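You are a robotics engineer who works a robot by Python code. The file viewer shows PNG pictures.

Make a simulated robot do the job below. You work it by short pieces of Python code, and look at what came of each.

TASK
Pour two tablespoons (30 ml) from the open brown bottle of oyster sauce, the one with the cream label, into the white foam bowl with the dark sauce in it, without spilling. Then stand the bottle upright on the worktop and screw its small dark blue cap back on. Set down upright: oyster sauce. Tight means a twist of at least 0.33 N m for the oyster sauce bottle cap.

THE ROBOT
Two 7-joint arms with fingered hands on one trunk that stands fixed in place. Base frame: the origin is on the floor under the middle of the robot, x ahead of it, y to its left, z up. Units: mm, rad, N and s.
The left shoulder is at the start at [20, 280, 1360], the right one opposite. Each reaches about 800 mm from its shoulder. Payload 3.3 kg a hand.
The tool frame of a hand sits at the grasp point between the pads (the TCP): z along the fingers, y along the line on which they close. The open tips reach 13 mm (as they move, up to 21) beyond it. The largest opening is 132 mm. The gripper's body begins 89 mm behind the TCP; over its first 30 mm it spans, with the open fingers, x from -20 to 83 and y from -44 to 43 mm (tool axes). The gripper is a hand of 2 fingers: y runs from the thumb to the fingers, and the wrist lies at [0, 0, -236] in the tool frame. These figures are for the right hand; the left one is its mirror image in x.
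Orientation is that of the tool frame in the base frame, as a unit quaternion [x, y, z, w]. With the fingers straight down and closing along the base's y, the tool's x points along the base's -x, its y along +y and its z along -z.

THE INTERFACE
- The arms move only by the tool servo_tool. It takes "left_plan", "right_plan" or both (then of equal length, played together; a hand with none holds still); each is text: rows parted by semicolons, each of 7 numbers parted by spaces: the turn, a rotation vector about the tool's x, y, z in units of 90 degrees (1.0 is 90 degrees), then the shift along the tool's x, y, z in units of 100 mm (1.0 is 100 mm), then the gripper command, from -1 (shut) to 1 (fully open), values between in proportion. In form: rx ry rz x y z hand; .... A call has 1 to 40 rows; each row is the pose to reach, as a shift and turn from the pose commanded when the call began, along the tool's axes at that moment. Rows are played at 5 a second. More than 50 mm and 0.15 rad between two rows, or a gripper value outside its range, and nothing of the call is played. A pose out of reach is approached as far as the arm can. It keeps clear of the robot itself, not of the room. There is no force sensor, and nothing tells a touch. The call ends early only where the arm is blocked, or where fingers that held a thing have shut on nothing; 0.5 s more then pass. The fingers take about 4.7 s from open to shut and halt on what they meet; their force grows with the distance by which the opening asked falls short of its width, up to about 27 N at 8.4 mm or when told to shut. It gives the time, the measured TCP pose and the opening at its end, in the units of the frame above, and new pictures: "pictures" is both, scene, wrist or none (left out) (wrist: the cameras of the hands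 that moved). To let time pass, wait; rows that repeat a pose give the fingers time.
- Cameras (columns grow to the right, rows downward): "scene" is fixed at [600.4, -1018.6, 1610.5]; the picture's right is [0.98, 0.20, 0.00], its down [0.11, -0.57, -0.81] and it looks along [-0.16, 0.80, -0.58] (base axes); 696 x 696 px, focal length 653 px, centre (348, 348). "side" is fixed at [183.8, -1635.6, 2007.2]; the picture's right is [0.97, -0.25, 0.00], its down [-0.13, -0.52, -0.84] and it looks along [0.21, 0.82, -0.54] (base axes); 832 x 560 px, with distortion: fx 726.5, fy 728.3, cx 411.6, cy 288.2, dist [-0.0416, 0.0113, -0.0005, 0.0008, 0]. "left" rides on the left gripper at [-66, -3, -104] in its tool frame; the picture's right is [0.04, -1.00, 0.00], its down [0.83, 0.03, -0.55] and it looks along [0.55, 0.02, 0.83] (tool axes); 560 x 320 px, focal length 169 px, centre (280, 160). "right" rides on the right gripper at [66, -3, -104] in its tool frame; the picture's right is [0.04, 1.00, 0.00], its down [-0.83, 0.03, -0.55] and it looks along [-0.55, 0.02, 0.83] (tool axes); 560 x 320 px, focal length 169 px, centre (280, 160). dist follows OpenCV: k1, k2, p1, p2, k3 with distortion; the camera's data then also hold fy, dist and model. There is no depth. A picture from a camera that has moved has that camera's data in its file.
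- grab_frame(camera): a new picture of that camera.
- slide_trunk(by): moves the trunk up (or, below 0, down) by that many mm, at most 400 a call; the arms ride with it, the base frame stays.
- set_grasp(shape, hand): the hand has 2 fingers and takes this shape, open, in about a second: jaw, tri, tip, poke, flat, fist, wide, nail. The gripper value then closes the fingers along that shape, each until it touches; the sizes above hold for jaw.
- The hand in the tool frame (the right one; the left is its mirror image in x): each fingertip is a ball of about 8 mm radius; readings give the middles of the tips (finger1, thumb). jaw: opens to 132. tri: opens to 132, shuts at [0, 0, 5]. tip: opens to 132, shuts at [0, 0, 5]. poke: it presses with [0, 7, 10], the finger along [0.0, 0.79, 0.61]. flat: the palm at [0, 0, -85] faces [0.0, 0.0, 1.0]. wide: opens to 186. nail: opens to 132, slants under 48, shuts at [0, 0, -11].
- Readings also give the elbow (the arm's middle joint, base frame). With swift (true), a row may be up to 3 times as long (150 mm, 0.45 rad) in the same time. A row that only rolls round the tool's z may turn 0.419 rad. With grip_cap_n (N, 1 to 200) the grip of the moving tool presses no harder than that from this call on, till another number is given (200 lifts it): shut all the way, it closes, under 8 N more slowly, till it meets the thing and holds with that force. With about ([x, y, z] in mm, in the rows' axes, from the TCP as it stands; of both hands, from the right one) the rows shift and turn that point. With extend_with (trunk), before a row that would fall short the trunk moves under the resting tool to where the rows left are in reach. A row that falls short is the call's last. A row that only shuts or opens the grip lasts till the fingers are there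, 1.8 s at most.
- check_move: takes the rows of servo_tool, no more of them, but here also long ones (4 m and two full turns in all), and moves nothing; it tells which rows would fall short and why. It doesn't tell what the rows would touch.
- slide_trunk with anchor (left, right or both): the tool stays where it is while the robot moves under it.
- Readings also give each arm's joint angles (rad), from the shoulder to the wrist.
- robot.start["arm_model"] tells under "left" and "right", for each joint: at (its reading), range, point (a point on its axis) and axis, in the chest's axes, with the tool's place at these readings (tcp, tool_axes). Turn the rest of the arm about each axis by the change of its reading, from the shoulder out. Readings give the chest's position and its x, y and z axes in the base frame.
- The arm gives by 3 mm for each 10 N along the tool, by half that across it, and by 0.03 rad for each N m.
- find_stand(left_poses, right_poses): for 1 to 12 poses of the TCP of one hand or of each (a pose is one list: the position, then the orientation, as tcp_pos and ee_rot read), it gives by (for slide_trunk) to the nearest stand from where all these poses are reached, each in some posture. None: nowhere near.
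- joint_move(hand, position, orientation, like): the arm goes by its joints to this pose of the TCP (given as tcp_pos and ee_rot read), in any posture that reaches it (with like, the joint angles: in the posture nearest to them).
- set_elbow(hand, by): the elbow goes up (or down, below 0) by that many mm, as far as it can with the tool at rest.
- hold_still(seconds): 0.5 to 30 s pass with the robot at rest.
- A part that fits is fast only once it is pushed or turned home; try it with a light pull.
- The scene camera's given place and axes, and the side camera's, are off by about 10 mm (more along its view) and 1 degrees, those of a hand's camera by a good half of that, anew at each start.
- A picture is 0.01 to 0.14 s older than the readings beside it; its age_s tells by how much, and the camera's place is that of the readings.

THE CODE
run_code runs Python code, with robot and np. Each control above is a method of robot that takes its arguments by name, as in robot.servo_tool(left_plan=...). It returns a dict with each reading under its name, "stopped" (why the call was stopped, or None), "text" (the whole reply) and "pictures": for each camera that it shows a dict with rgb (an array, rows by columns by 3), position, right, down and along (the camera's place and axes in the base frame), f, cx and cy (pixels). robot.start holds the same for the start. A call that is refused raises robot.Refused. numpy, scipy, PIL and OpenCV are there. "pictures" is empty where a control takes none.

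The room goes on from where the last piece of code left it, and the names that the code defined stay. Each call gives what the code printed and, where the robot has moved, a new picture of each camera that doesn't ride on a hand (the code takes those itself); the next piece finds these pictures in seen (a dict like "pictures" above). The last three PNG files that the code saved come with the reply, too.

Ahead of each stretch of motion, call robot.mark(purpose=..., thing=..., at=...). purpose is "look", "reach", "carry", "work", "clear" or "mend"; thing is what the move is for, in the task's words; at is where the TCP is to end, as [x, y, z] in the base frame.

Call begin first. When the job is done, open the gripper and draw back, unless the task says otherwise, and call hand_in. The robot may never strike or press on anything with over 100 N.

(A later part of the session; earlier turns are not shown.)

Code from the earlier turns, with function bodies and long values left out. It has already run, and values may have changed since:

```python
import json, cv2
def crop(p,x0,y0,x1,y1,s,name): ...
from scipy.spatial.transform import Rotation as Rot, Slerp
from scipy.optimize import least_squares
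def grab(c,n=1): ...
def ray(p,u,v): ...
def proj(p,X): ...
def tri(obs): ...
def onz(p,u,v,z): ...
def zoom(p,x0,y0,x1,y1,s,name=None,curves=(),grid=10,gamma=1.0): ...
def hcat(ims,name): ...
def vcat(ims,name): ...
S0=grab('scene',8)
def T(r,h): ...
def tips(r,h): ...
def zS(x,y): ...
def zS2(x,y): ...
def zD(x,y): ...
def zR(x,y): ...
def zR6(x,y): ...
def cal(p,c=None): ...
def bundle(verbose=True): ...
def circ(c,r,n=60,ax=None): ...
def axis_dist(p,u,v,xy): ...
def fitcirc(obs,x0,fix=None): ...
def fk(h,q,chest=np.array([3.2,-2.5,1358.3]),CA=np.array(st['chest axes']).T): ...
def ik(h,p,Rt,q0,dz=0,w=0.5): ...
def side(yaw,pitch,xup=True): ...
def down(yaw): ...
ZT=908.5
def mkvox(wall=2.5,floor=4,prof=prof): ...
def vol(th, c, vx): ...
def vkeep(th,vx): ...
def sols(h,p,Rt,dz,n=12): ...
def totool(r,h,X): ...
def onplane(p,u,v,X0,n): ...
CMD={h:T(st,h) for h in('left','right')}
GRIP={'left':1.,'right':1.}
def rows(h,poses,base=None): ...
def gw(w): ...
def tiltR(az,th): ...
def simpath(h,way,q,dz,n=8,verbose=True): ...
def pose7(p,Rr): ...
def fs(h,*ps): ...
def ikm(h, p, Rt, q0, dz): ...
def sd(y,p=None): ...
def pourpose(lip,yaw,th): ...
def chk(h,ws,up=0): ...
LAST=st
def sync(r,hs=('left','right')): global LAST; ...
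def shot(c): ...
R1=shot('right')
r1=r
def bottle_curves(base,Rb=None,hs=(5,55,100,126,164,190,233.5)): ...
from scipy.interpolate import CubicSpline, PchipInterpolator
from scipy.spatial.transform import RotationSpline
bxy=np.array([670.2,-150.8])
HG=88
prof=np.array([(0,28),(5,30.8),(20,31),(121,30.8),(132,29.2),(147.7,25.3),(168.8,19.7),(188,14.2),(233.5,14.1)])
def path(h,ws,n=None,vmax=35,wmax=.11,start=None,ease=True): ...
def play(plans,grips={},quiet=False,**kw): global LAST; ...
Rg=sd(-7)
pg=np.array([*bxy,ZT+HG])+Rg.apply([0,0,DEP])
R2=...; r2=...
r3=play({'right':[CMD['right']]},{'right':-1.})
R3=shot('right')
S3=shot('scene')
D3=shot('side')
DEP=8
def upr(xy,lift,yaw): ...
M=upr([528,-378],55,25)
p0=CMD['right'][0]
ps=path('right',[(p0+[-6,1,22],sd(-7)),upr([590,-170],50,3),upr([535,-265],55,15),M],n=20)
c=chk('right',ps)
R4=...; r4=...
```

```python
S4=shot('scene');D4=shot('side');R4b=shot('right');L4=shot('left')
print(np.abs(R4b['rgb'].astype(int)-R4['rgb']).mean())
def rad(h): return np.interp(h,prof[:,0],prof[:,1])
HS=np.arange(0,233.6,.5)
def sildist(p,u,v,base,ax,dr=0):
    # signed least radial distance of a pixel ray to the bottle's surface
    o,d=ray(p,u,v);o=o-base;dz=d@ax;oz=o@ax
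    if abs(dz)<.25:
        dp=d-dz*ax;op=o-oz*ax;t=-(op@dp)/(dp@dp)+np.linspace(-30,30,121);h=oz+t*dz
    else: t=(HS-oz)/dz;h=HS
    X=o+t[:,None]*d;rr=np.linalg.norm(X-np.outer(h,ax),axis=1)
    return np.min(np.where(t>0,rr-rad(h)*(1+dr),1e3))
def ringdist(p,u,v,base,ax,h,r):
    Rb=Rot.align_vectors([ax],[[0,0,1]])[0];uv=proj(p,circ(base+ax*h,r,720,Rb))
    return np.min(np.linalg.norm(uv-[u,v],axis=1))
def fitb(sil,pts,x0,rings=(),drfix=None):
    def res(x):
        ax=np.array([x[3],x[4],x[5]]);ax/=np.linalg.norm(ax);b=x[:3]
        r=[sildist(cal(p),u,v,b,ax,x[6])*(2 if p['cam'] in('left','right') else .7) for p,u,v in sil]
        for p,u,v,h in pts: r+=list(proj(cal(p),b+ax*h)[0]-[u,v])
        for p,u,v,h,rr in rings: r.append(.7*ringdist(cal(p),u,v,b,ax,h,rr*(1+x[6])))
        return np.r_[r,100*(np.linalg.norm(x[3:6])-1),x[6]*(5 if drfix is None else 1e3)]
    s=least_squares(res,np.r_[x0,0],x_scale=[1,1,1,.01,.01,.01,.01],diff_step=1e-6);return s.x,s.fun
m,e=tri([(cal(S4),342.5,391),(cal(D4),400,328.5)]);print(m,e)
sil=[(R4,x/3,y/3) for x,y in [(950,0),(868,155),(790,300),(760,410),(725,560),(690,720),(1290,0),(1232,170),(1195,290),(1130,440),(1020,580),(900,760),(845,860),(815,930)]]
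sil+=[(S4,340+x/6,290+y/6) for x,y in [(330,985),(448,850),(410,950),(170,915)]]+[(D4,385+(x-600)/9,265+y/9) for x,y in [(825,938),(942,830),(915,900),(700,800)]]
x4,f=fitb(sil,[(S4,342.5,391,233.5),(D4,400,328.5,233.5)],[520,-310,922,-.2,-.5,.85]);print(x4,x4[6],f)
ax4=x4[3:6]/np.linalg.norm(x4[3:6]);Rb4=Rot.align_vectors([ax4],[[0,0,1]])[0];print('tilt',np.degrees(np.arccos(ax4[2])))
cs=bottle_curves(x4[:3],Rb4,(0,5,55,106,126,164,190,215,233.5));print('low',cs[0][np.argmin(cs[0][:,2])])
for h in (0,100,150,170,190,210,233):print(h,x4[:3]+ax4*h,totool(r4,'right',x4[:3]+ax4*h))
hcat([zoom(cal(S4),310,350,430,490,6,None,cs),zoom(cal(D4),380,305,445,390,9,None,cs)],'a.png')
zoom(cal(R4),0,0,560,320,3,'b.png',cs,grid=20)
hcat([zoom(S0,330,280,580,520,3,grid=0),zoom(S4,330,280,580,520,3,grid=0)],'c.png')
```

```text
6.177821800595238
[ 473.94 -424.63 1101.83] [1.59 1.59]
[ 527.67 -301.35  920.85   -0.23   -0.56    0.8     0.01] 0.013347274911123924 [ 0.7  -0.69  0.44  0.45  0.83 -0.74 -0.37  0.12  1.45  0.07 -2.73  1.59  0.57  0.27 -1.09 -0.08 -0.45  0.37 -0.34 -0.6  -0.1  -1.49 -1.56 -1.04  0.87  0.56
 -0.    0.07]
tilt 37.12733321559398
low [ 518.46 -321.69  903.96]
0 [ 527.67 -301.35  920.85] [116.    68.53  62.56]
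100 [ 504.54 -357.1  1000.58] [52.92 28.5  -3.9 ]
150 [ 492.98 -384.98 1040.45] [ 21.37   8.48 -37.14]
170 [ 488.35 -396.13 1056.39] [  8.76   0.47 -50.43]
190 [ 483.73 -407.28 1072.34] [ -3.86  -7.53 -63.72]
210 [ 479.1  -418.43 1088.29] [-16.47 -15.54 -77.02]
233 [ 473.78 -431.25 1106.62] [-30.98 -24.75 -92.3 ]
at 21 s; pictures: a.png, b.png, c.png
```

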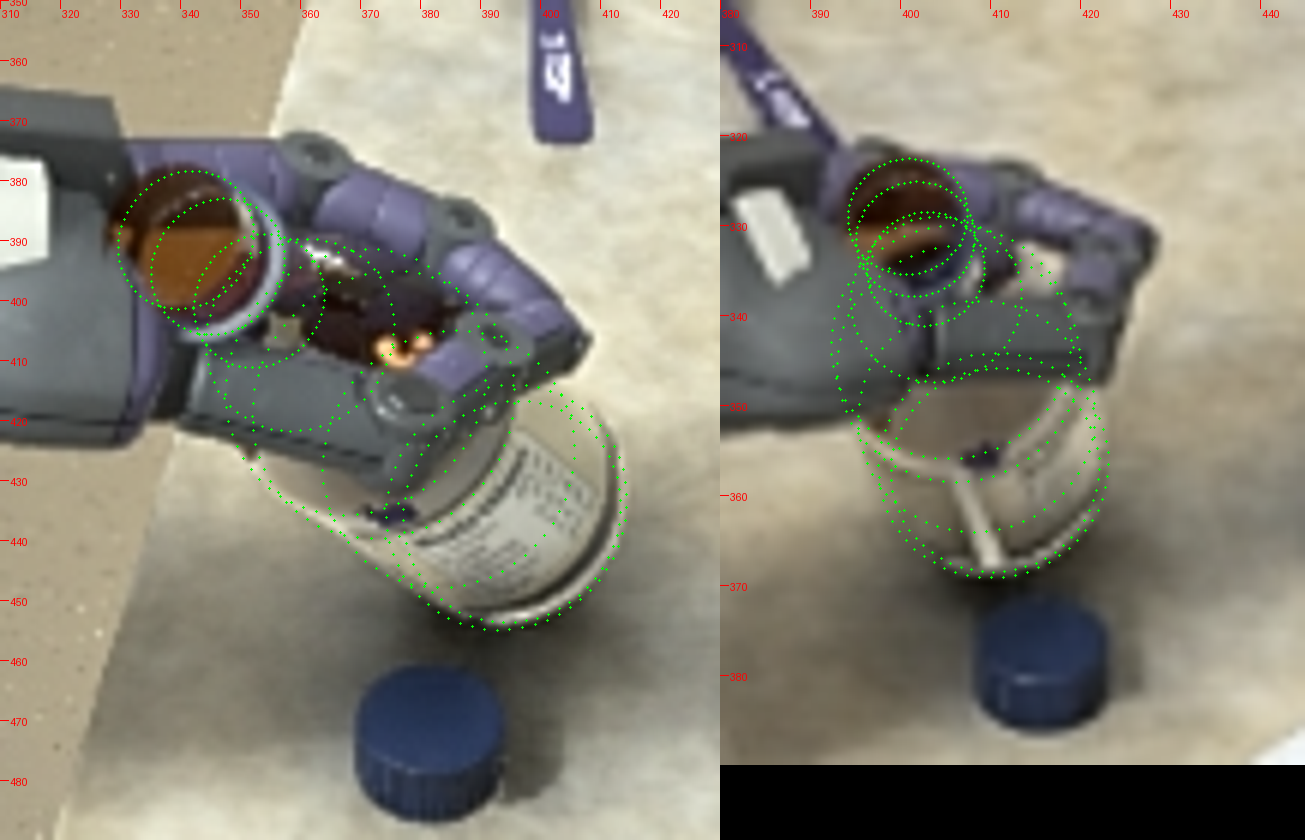

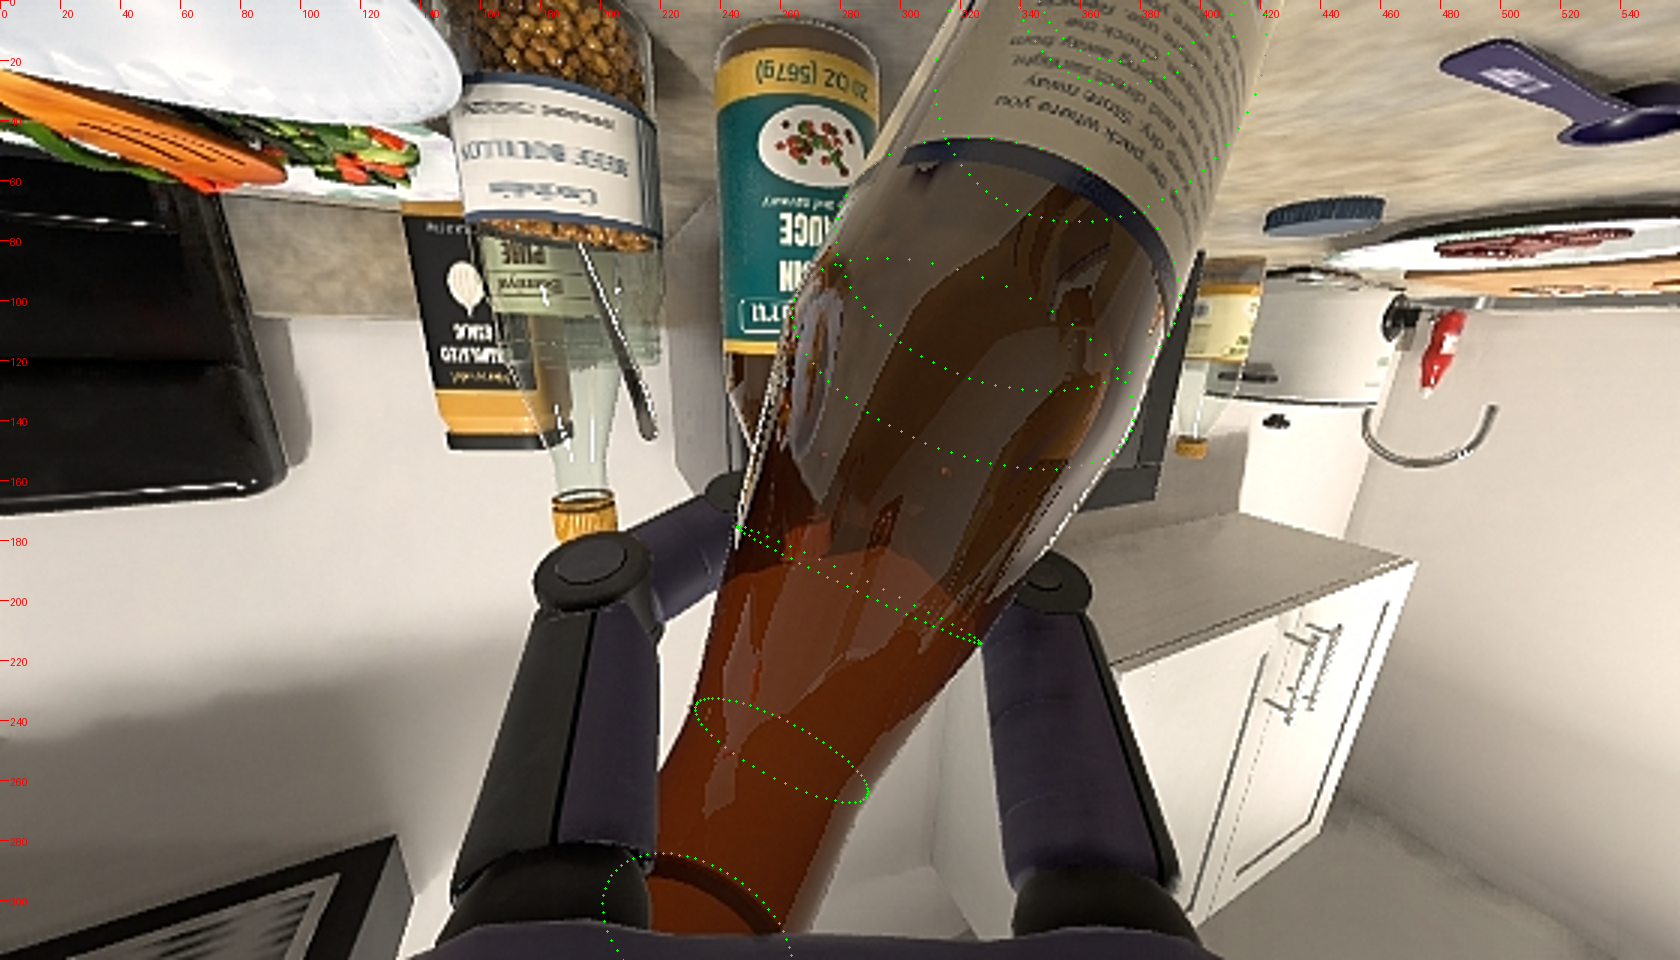

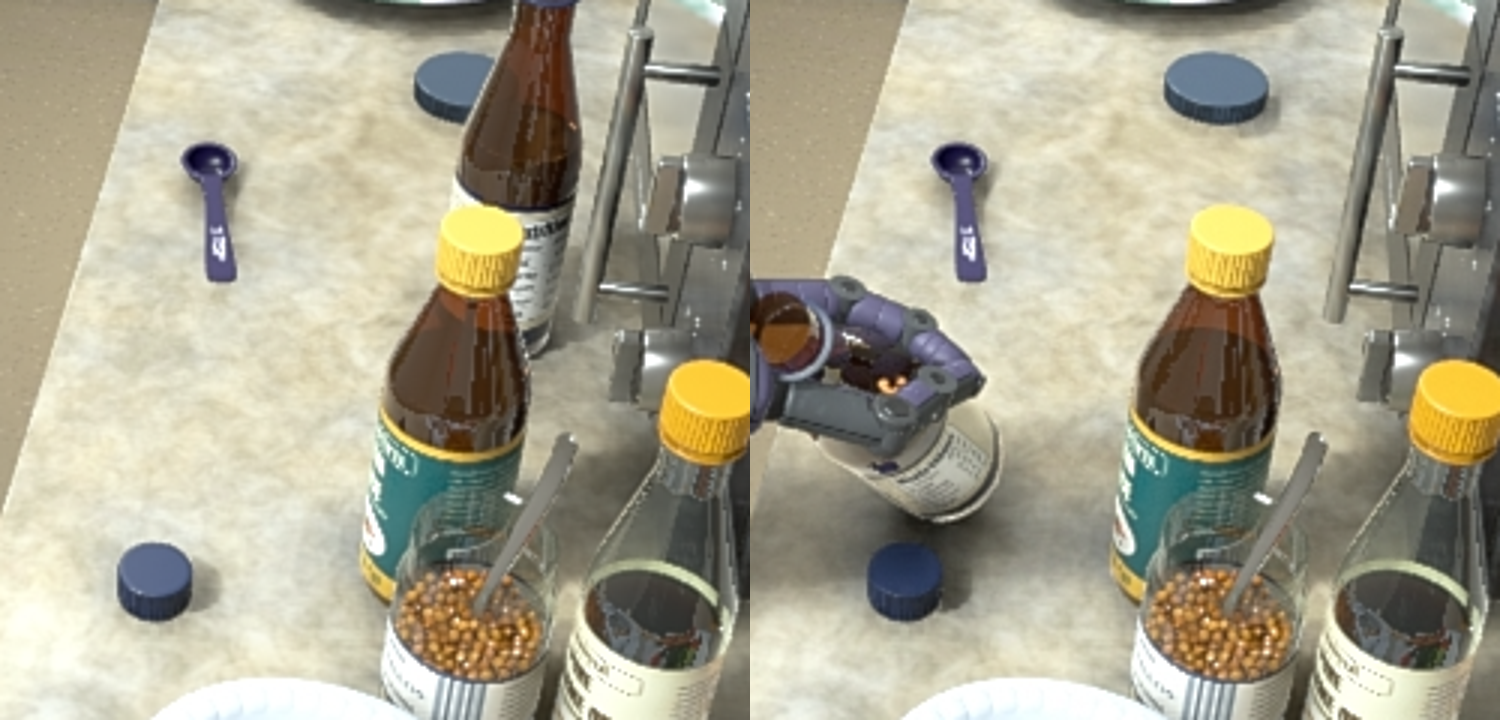

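```python
Rt=CMD['right'][1];cg=Rt.apply([0,0,-54])
ws=[(np.array([508,-352,1084])-cg,Rt),(np.array([529,-296,1092])-cg,Rt)]
robot.mark(purpose='mend',thing='oyster sauce bottle',at=list(map(float,ws[-1][0])))
r5=play({'right':path('right',ws,n=14)},pictures='both')
R5=r5['pictures']['right'];S5=r5['pictures']['scene'];print(r5['pictures'].keys())
vcat([zoom(R4b,0,0,560,320,2,grid=0),zoom(cal(R5),0,0,560,320,3,None,bottle_curves([529,-296,ZT]),grid=20)],'a.png')
zoom(cal(S5),320,270,460,460,6,'b.png',bottle_curves([529,-296,ZT]))
```

```text
t 24.4 right [ 573.1 -276.3 1075.5] err [-2.45 -2.    0.19] deg [-0.07  0.15 -0.19] w 3.3 [[-0.2, 11.7, 5.0], [-0.3, -7.5, 4.9]] [ 1.5   1.18 -1.56  1.97 -0.26 -0.36  0.05]
STOPPED t: 24.4
left_tcp_pos: [283.7, -12.4, 1210.1]
left_ee_rot: [0.0, 1.0, 0.001, -0.001]
left_width: 132.0
left_shape: jaw
left_fingertips: [[0.4, 74.1, 5.5], [0.1, -74.6, 5.0]]
left_joint angles: [2.93, -0.225, -2.213, 1.421, -0.328, 1.391, -0.949]
left_elbow: [107.1, 194.0, 1466.9]
right_tcp_pos: [573.1, -276.3, 1075.5]
right_ee_rot: [-0.174, 0.791, 0.126, 0.573]
right_width: 3.3
right_shape: jaw
right_fingertips: [[-0.2, 11.7, 5.0], [-0.3, -7.5, 4.9]]
right_joint angles: [1.496, 1.18, -1.557, 1.97, -0.257, -0.36, 0.047]
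right_elbow: [161.6, -538.3, 1188.2]
right joints allow a turn about the tool's z of: [2.967, -3.142]
trunk travel left (down, up): [-481.0, 280.0]
chest position: [8.5, -3.0, 1198.6]
chest axes: [[0.9996, 0.0, -0.0273], [0.0001, 1.0, 0.0021], [0.0273, -0.0021, 0.9996]]
stopped in row 13 (right hand): the held thing left the tool; the commanded pose is now the measured one
dict_keys(['scene', 'right'])
at 25 s; pictures: scene, side, a.png, b.png
```

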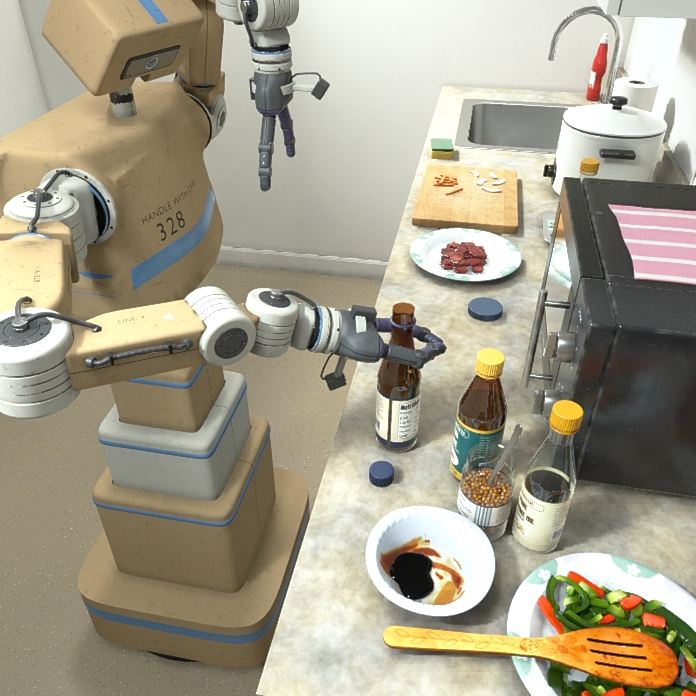

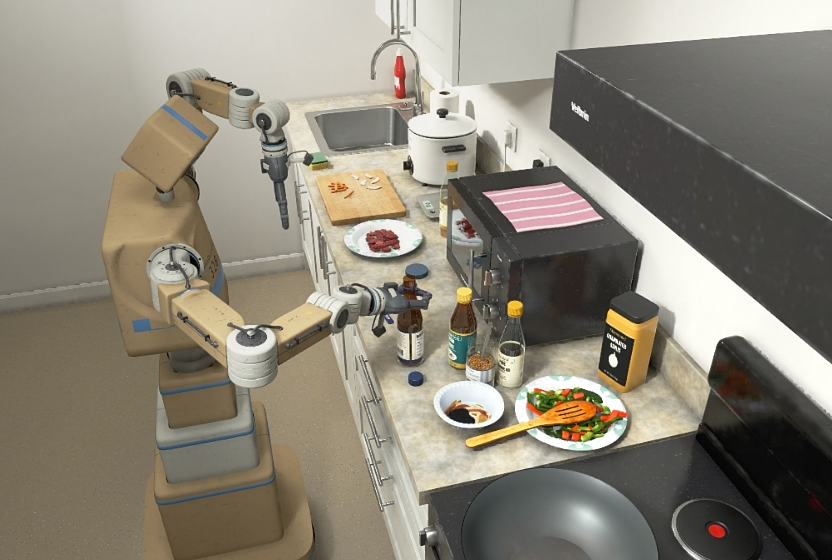

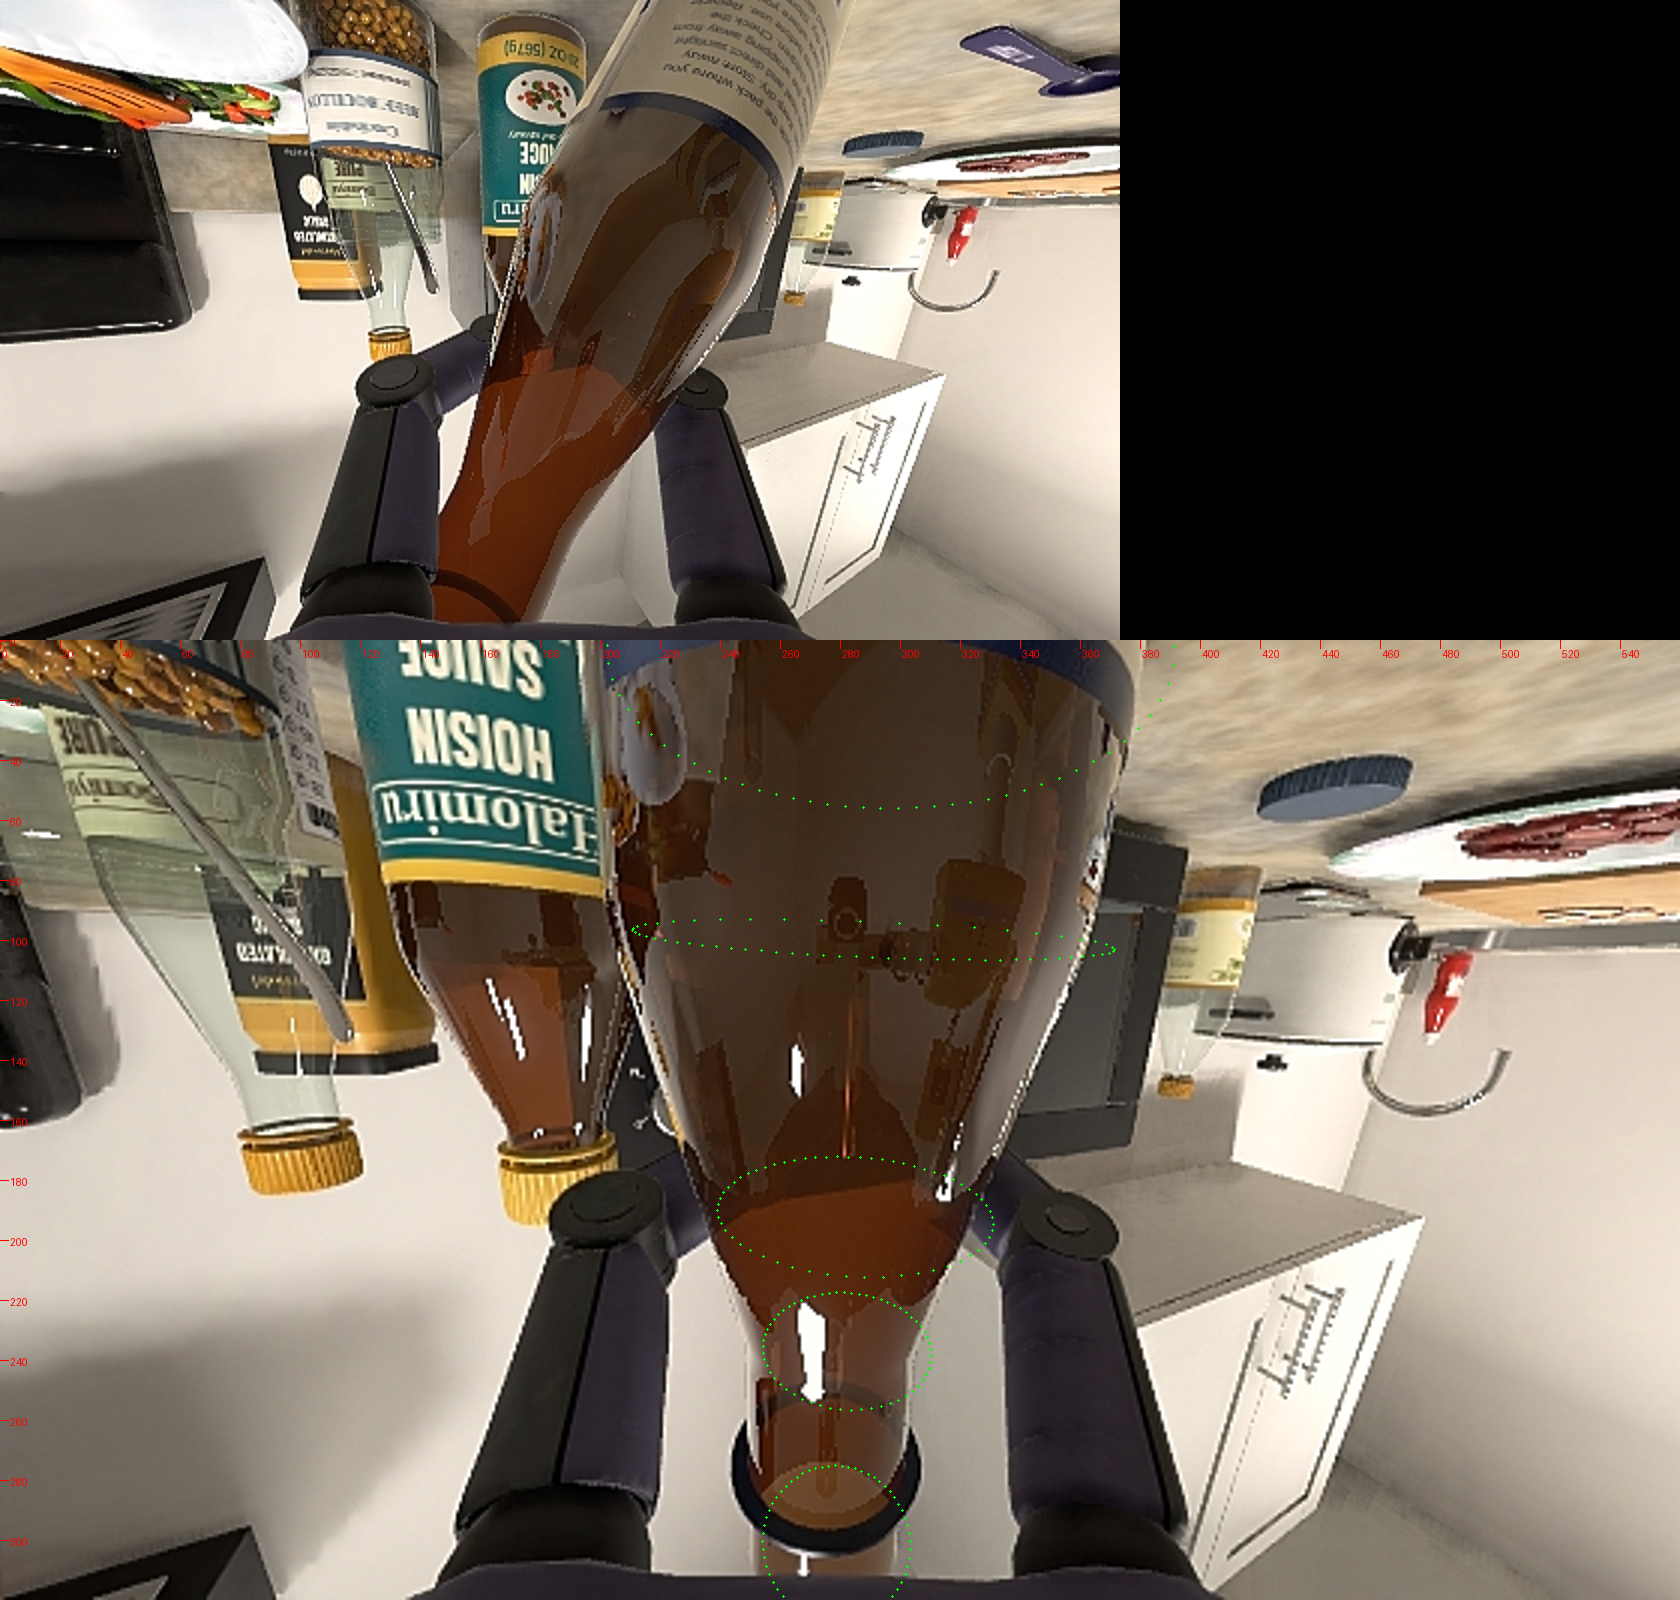

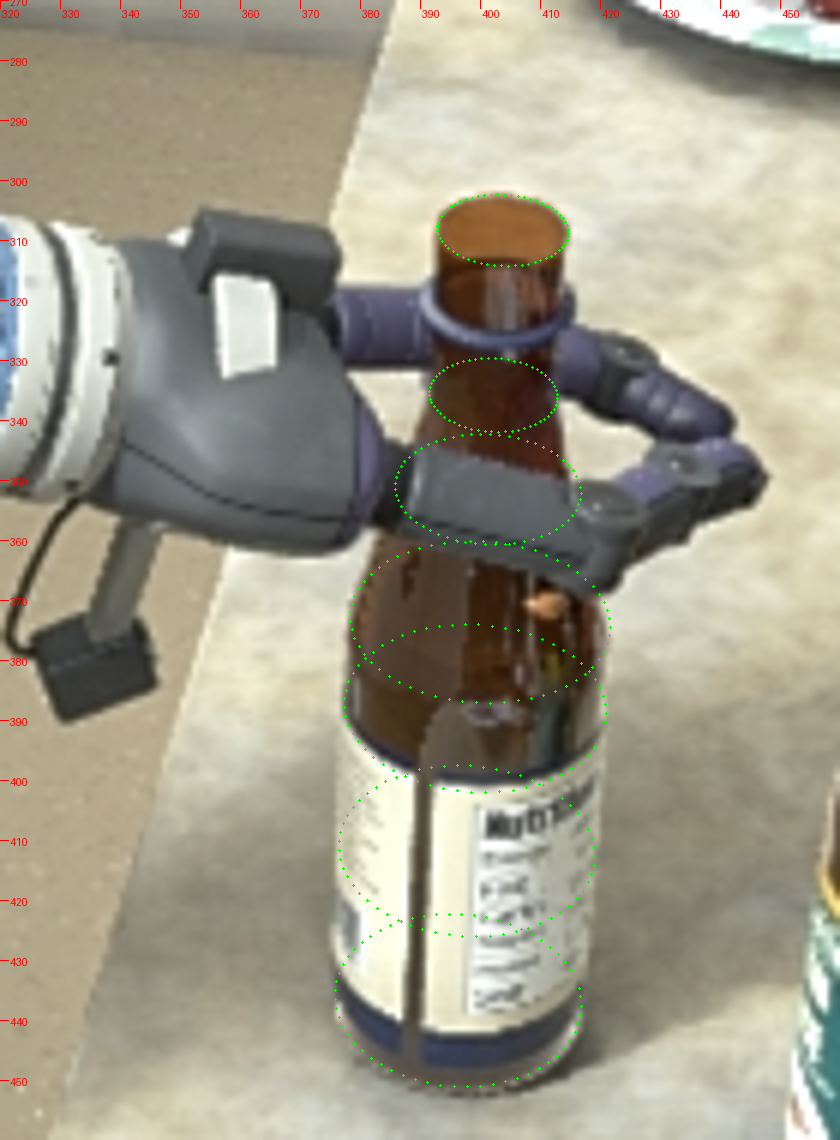

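```python
S5=shot('scene');D5=shot('side');R5=shot('right')
for nm,rr,Rp,pts in [('132',r1,R1,[(508,485),(482,590),(1152,505),(1188,615)]),('84',r2,R2,[(586,487),(452,601),(1100,502),(1190,621)]),('52',r3,R3,[(646,488),(492,585),(1047,492),(1146,600)]),('3',r5,R5,[(604,565),(1068,582)])]:
    pR,RR=T(rr,'right');ex=RR.apply([1,0,0])
    print(nm,[totool(rr,'right',onplane(cal(Rp),x/3,y/3,pR+ex*(9.5 if y<520 else 11.5),ex))[1:] for x,y in pts])
sil=[(R5,x/3,(y-640)/3) for x,y in [(600,700),(606,880),(640,1020),(685,1150),(745,1330),(748,1400),(1136,690),(1110,870),(1060,1010),(1000,1160),(912,1350),(908,1410)]]
sil+=[(S5,320+x/6,270+y/6) for x,y in [(335,800),(331,960),(604,790),(590,960),(460,1093),(436,235),(568,238)]]
x5,f=fitb(sil,[(S5,320+502/6,270+230/6,233.5)],[529,-296,ZT,0,0,1]);print(x5,x5[3:].tolist(),f)
cs=bottle_curves(x5[:3],None,(0,5,55,106,126,164,190,215,233.5))
hcat([zoom(cal(S5),360,290,450,460,6,None,cs),zoom(cal(D5),385,265,440,375,9,None,cs)],'a.png')
print(totool(r5,'right',x5[:3]+[0,0,184]))
sil3=[(R3,x/3,y/3) for x,y in [(693,80),(697,300),(704,560),(1008,100),(992,320),(965,570),(850,3),(762,890),(875,895)]][:7]
x3,f=fitb(sil3+[(S3,400+x/5,250+y/5) for x,y in [(402,480),(607,480),(570,680)]]+[(D3,380+(x-800)/7,225+y/7) for x,y in [(1195,450),(1189,600)]],[(S3,400+569/5,250+73/5,233.5),(D3,380+486/7,225+101/7,233.5)],[668,-151,ZT,0,0,1]);print(x3,x3[3:].tolist(),f,totool(r3,'right',x3[:3]+[0,0,88]))
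```

```text
132 [array([-69.87, -15.5 ]), array([-56.16, -47.21]), array([ 70.22, -13.32]), array([ 57.9 , -47.24])]
84 [array([-53.29, -15.69]), array([-58.77, -50.19]), array([ 58.08, -13.85]), array([ 56.72, -49.25])]
52 [array([-40.87, -15.21]), array([-54.85, -46.6 ]), array([ 47.31, -10.69]), array([ 51.69, -44.98])]
3 [array([-41.77, -40.87]), array([ 37.57, -41.29])]
[ 529.42 -298.03  908.39    0.     -0.01    1.     -0.03] [0.0024654304869545975, -0.005233185318020553, 0.999983269674285, -0.028547699936955745] [-0.64  0.62  0.37 -0.65 -0.51  0.25 -0.23  0.74 -1.33 -0.41 -0.77  0.35  1.83  1.53  0.83  0.93 -1.07  0.96 -0.24  0.64  1.51  0.   -0.14]
[ -0.85  -1.39 -51.6 ]
[ 670.29 -151.83  911.14   -0.      0.      1.      0.01] [-0.004866810000651008, 0.004974397176195291, 0.9999757844138202, 0.006404772975193379] [ 0.52 -0.74  0.01 -1.25  0.34  0.87 -0.24 -0.33  0.04  0.05  0.09  1.51  0.22 -1.64 -0.21 -1.16 -0.    0.03] [-2.82 -0.28 -6.62]
at 28 s; pictures: a.png
```

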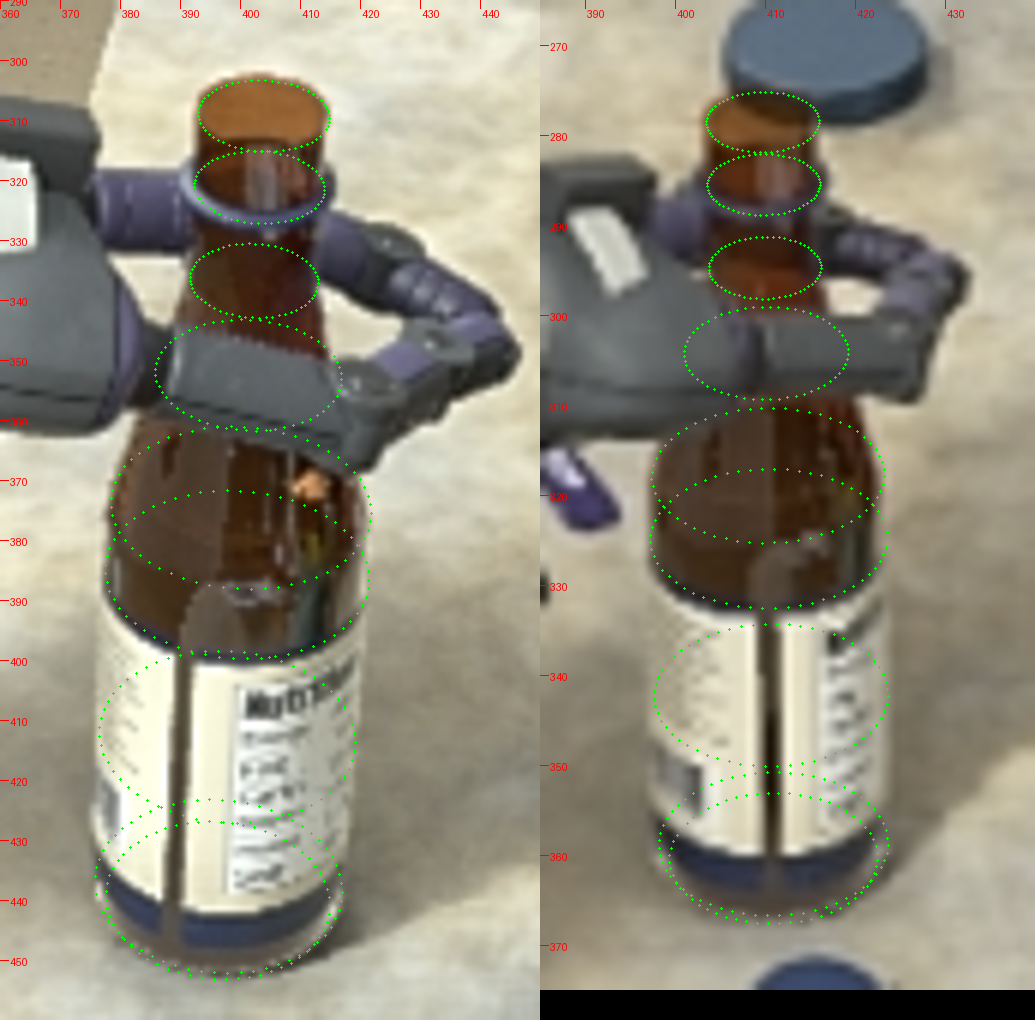

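```python
PIT=5;DEP=45;HG=98
b5=np.array([529.6,-298.5])
def upr(xy,lift,yaw):
    Rt=sd(yaw);return np.array([*xy,ZT+HG+lift])+Rt.apply([0,0,DEP]),Rt
G=upr(b5,0,30)
ps=path('right',[G],n=15)
c=chk('right',ps)
if 'every row' in c['text']:
    robot.mark(purpose='mend',thing='oyster sauce bottle',at=list(map(float,G[0])))
    r6=play({'right':ps},{'right':gw(56)},pictures='both')
    R6=r6['pictures']['right'];S6=r6['pictures']['scene']
    if not r6['stopped']:
        r7=play({'right':[G]*2},{'right':-1.},pictures='both')
        R7=r7['pictures']['right'];S7=r7['pictures']['scene'];D7=shot('side')
        vcat([zoom(R6,0,0,560,320,2,grid=20),zoom(R7,0,0,560,320,2,grid=20)],'a.png')
        hcat([zoom(S6,345,290,455,460,5),zoom(S7,345,290,455,460,5),zoom(D7,380,265,445,375,8)],'b.png')
```

```text
every row is in reach
right fingertips at the last pose, as now bent (base frame): [[570.0, -267.0, 1002.0], [576.0, -280.0, 1002.0]]
t 34.9 right [ 569.  -276.8 1001.9] err [ 0.58 -0.71 -0.68] deg [ 0.04  0.13 -0.06] w 56.6 [[-0.2, 36.2, 4.5], [-0.7, -37.8, 4.2]] [ 1.09  1.12 -1.64  1.77  0.41 -0.08 -0.3 ]
t 37.9 right [ 569.6 -276.3 1001.6] err [ 1.18 -0.21 -0.98] deg [ 0.1  -0.11 -0.24] w 12.4 [[-0.2, 2.0, -1.0], [0.0, -9.4, 2.3]] [ 1.09  1.12 -1.64  1.77  0.42 -0.09 -0.3 ]
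at 38 s; pictures: scene, side, a.png, b.png
```

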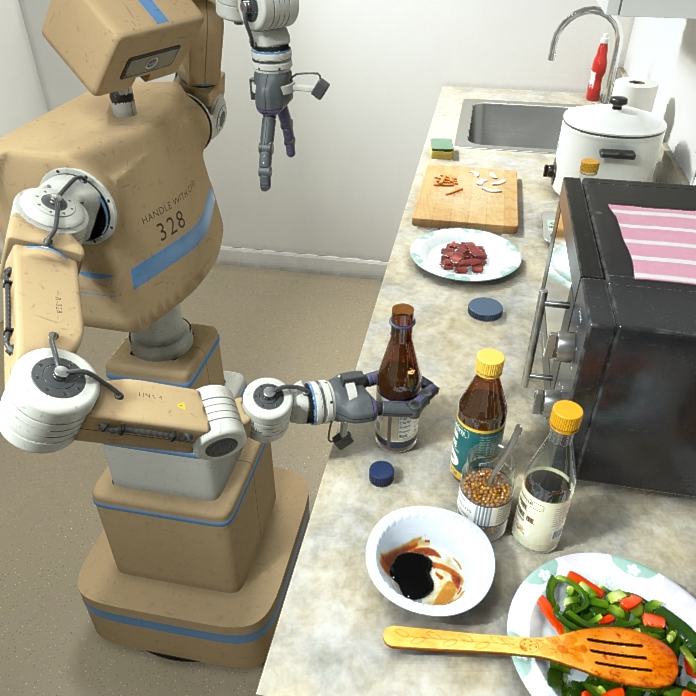

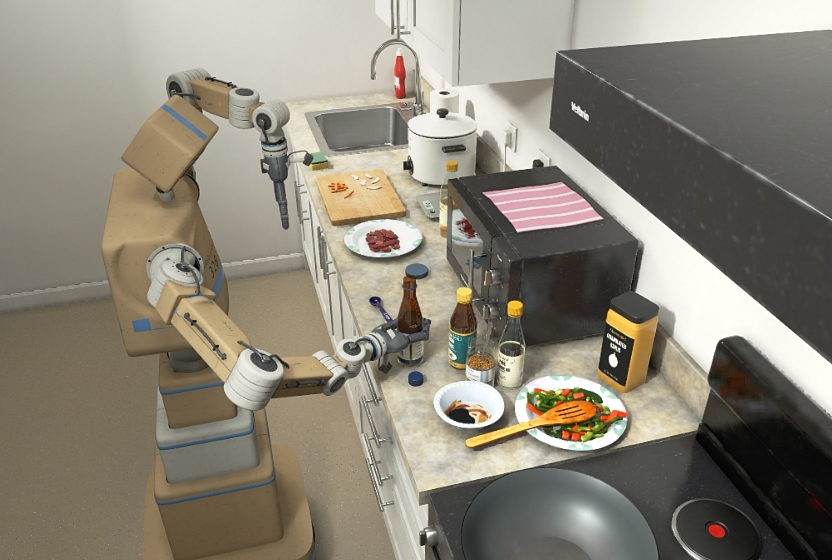

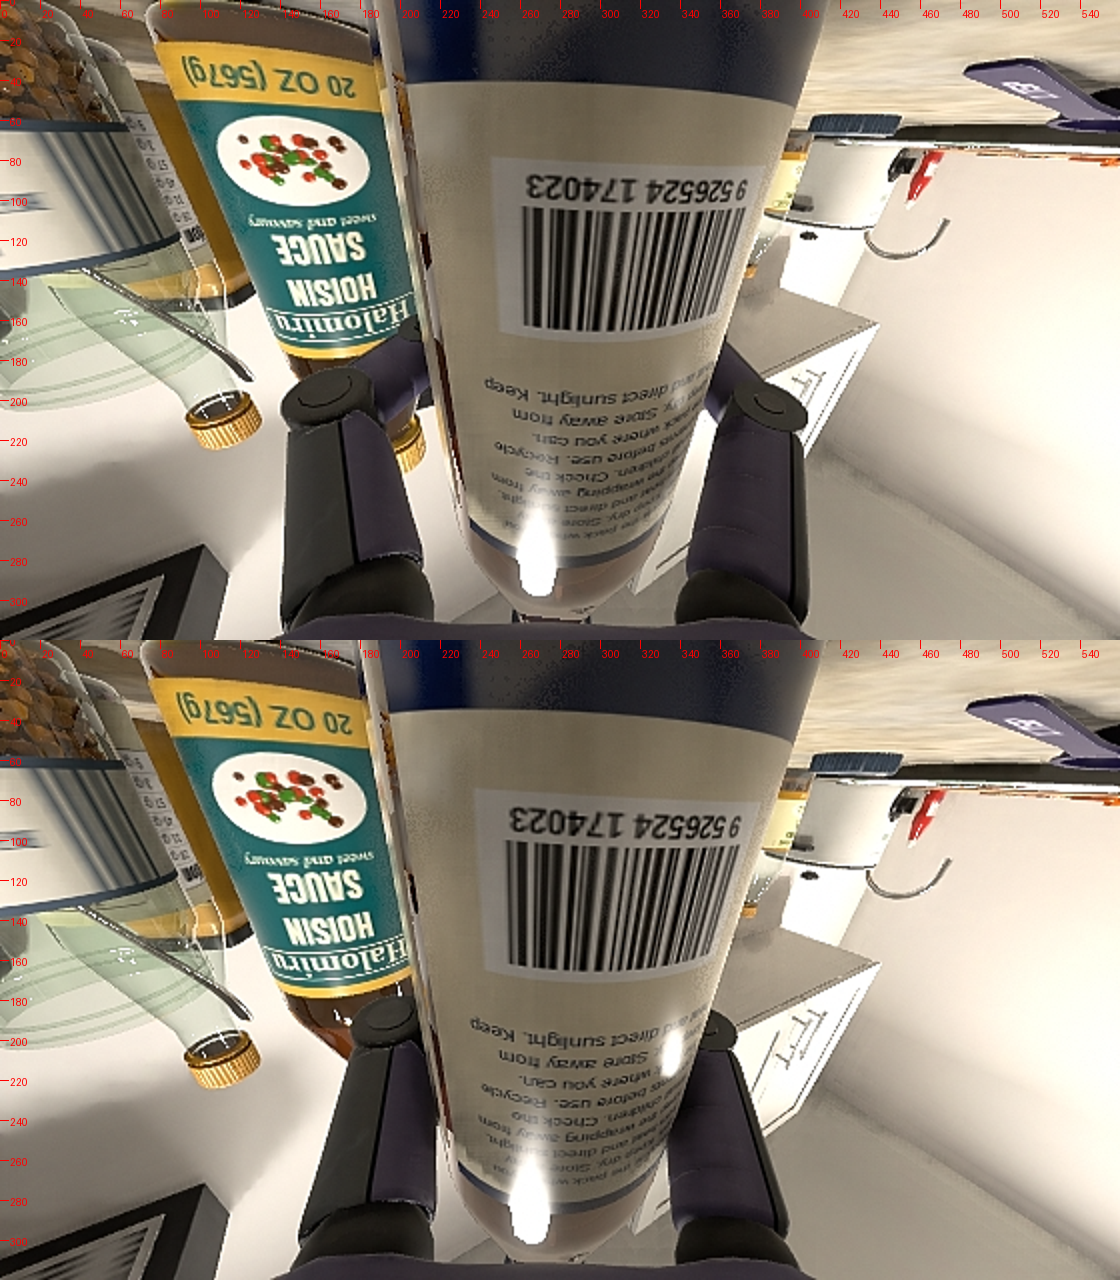

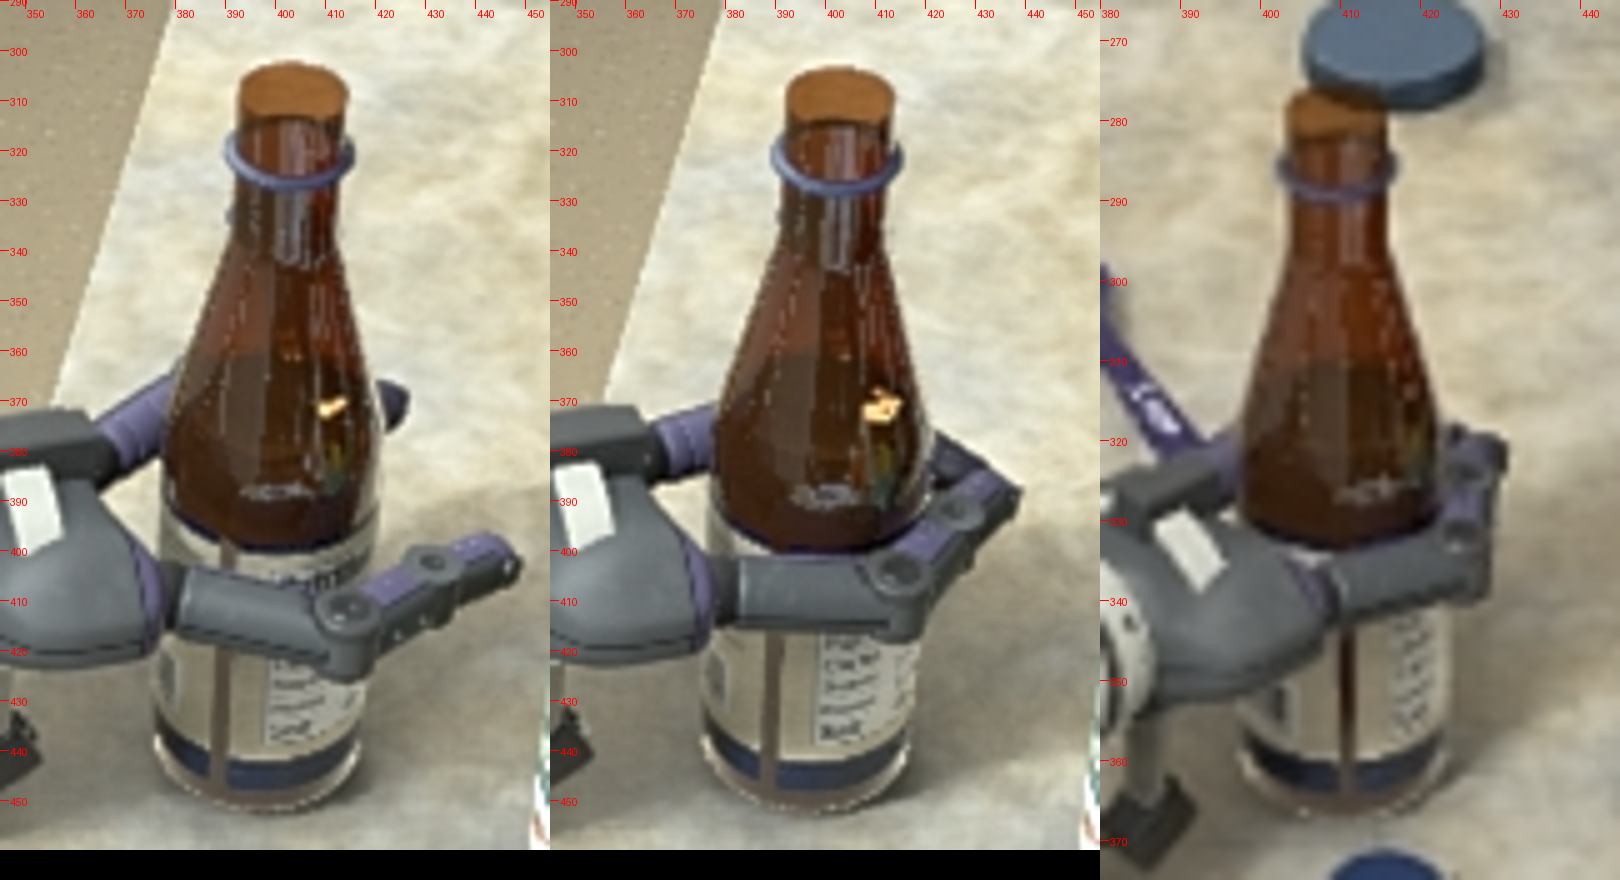

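```python
def shotn(c,n):
    p=grab(c,n);p['cam']=c;return p
S7=shotn('scene',10);D7=shotn('side',10);R7=shotn('right',3)
robot.mark(purpose='carry',thing='oyster sauce bottle',at=list(map(float,G[0]+[0,0,14])))
r8=play({'right':path('right',[(G[0]+[0,0,14],G[1])],n=4)},pictures='both')
R8=r8['pictures']['right'];S8=shotn('scene',4);R8b=shot('right')
def labelshift(A,B):
    a=cv2.cvtColor(A['rgb'],cv2.COLOR_RGB2GRAY).astype(np.float32);b=cv2.cvtColor(B['rgb'],cv2.COLOR_RGB2GRAY).astype(np.float32);out=[]
    for (x0,y0,x1,y1) in [(260,80,350,105),(245,190,325,225)]:
        m=30;res=cv2.matchTemplate(b[y0-m:y1+m,x0-m:x1+m],a[y0:y1,x0:x1],cv2.TM_CCOEFF_NORMED);_,mx,_,(i,j)=cv2.minMaxLoc(res)
        di=dj=0
        if 0<i<2*m and 0<j<2*m:
            di=.5*(res[j,i-1]-res[j,i+1])/(res[j,i-1]-2*mx+res[j,i+1]);dj=.5*(res[j-1,i]-res[j+1,i])/(res[j-1,i]-2*mx+res[j+1,i])
        out+=[i-m+di,j-m+dj,mx]
    return np.array(out)
print(labelshift(R7,R8),labelshift(R7,R8b))
vcat([zoom(R7,0,0,560,320,2,grid=20),zoom(R8b,0,0,560,320,2,grid=20)],'a.png')
hcat([zoom(S7,365,290,440,460,6,gamma=.6),zoom(S8,365,290,440,460,6,gamma=.6),zoom(D7,390,265,435,375,9,gamma=.6)],'b.png')
```

```text
t 39.6 right [ 568.9 -276.6 1015.8] err [ 0.48 -0.51 -0.78] deg [-0.01  0.03  0.04] w 10.2 [[0.5, 1.0, -1.0], [0.0, -9.4, 2.3]] [ 1.12  1.14 -1.62  1.81  0.37 -0.11 -0.29]
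[-22.31 -26.65   0.63  -5.83  23.11   0.32] [-22.31 -26.65   0.63  -5.83  23.11   0.32]
at 40 s; pictures: scene, side, a.png, b.png
```

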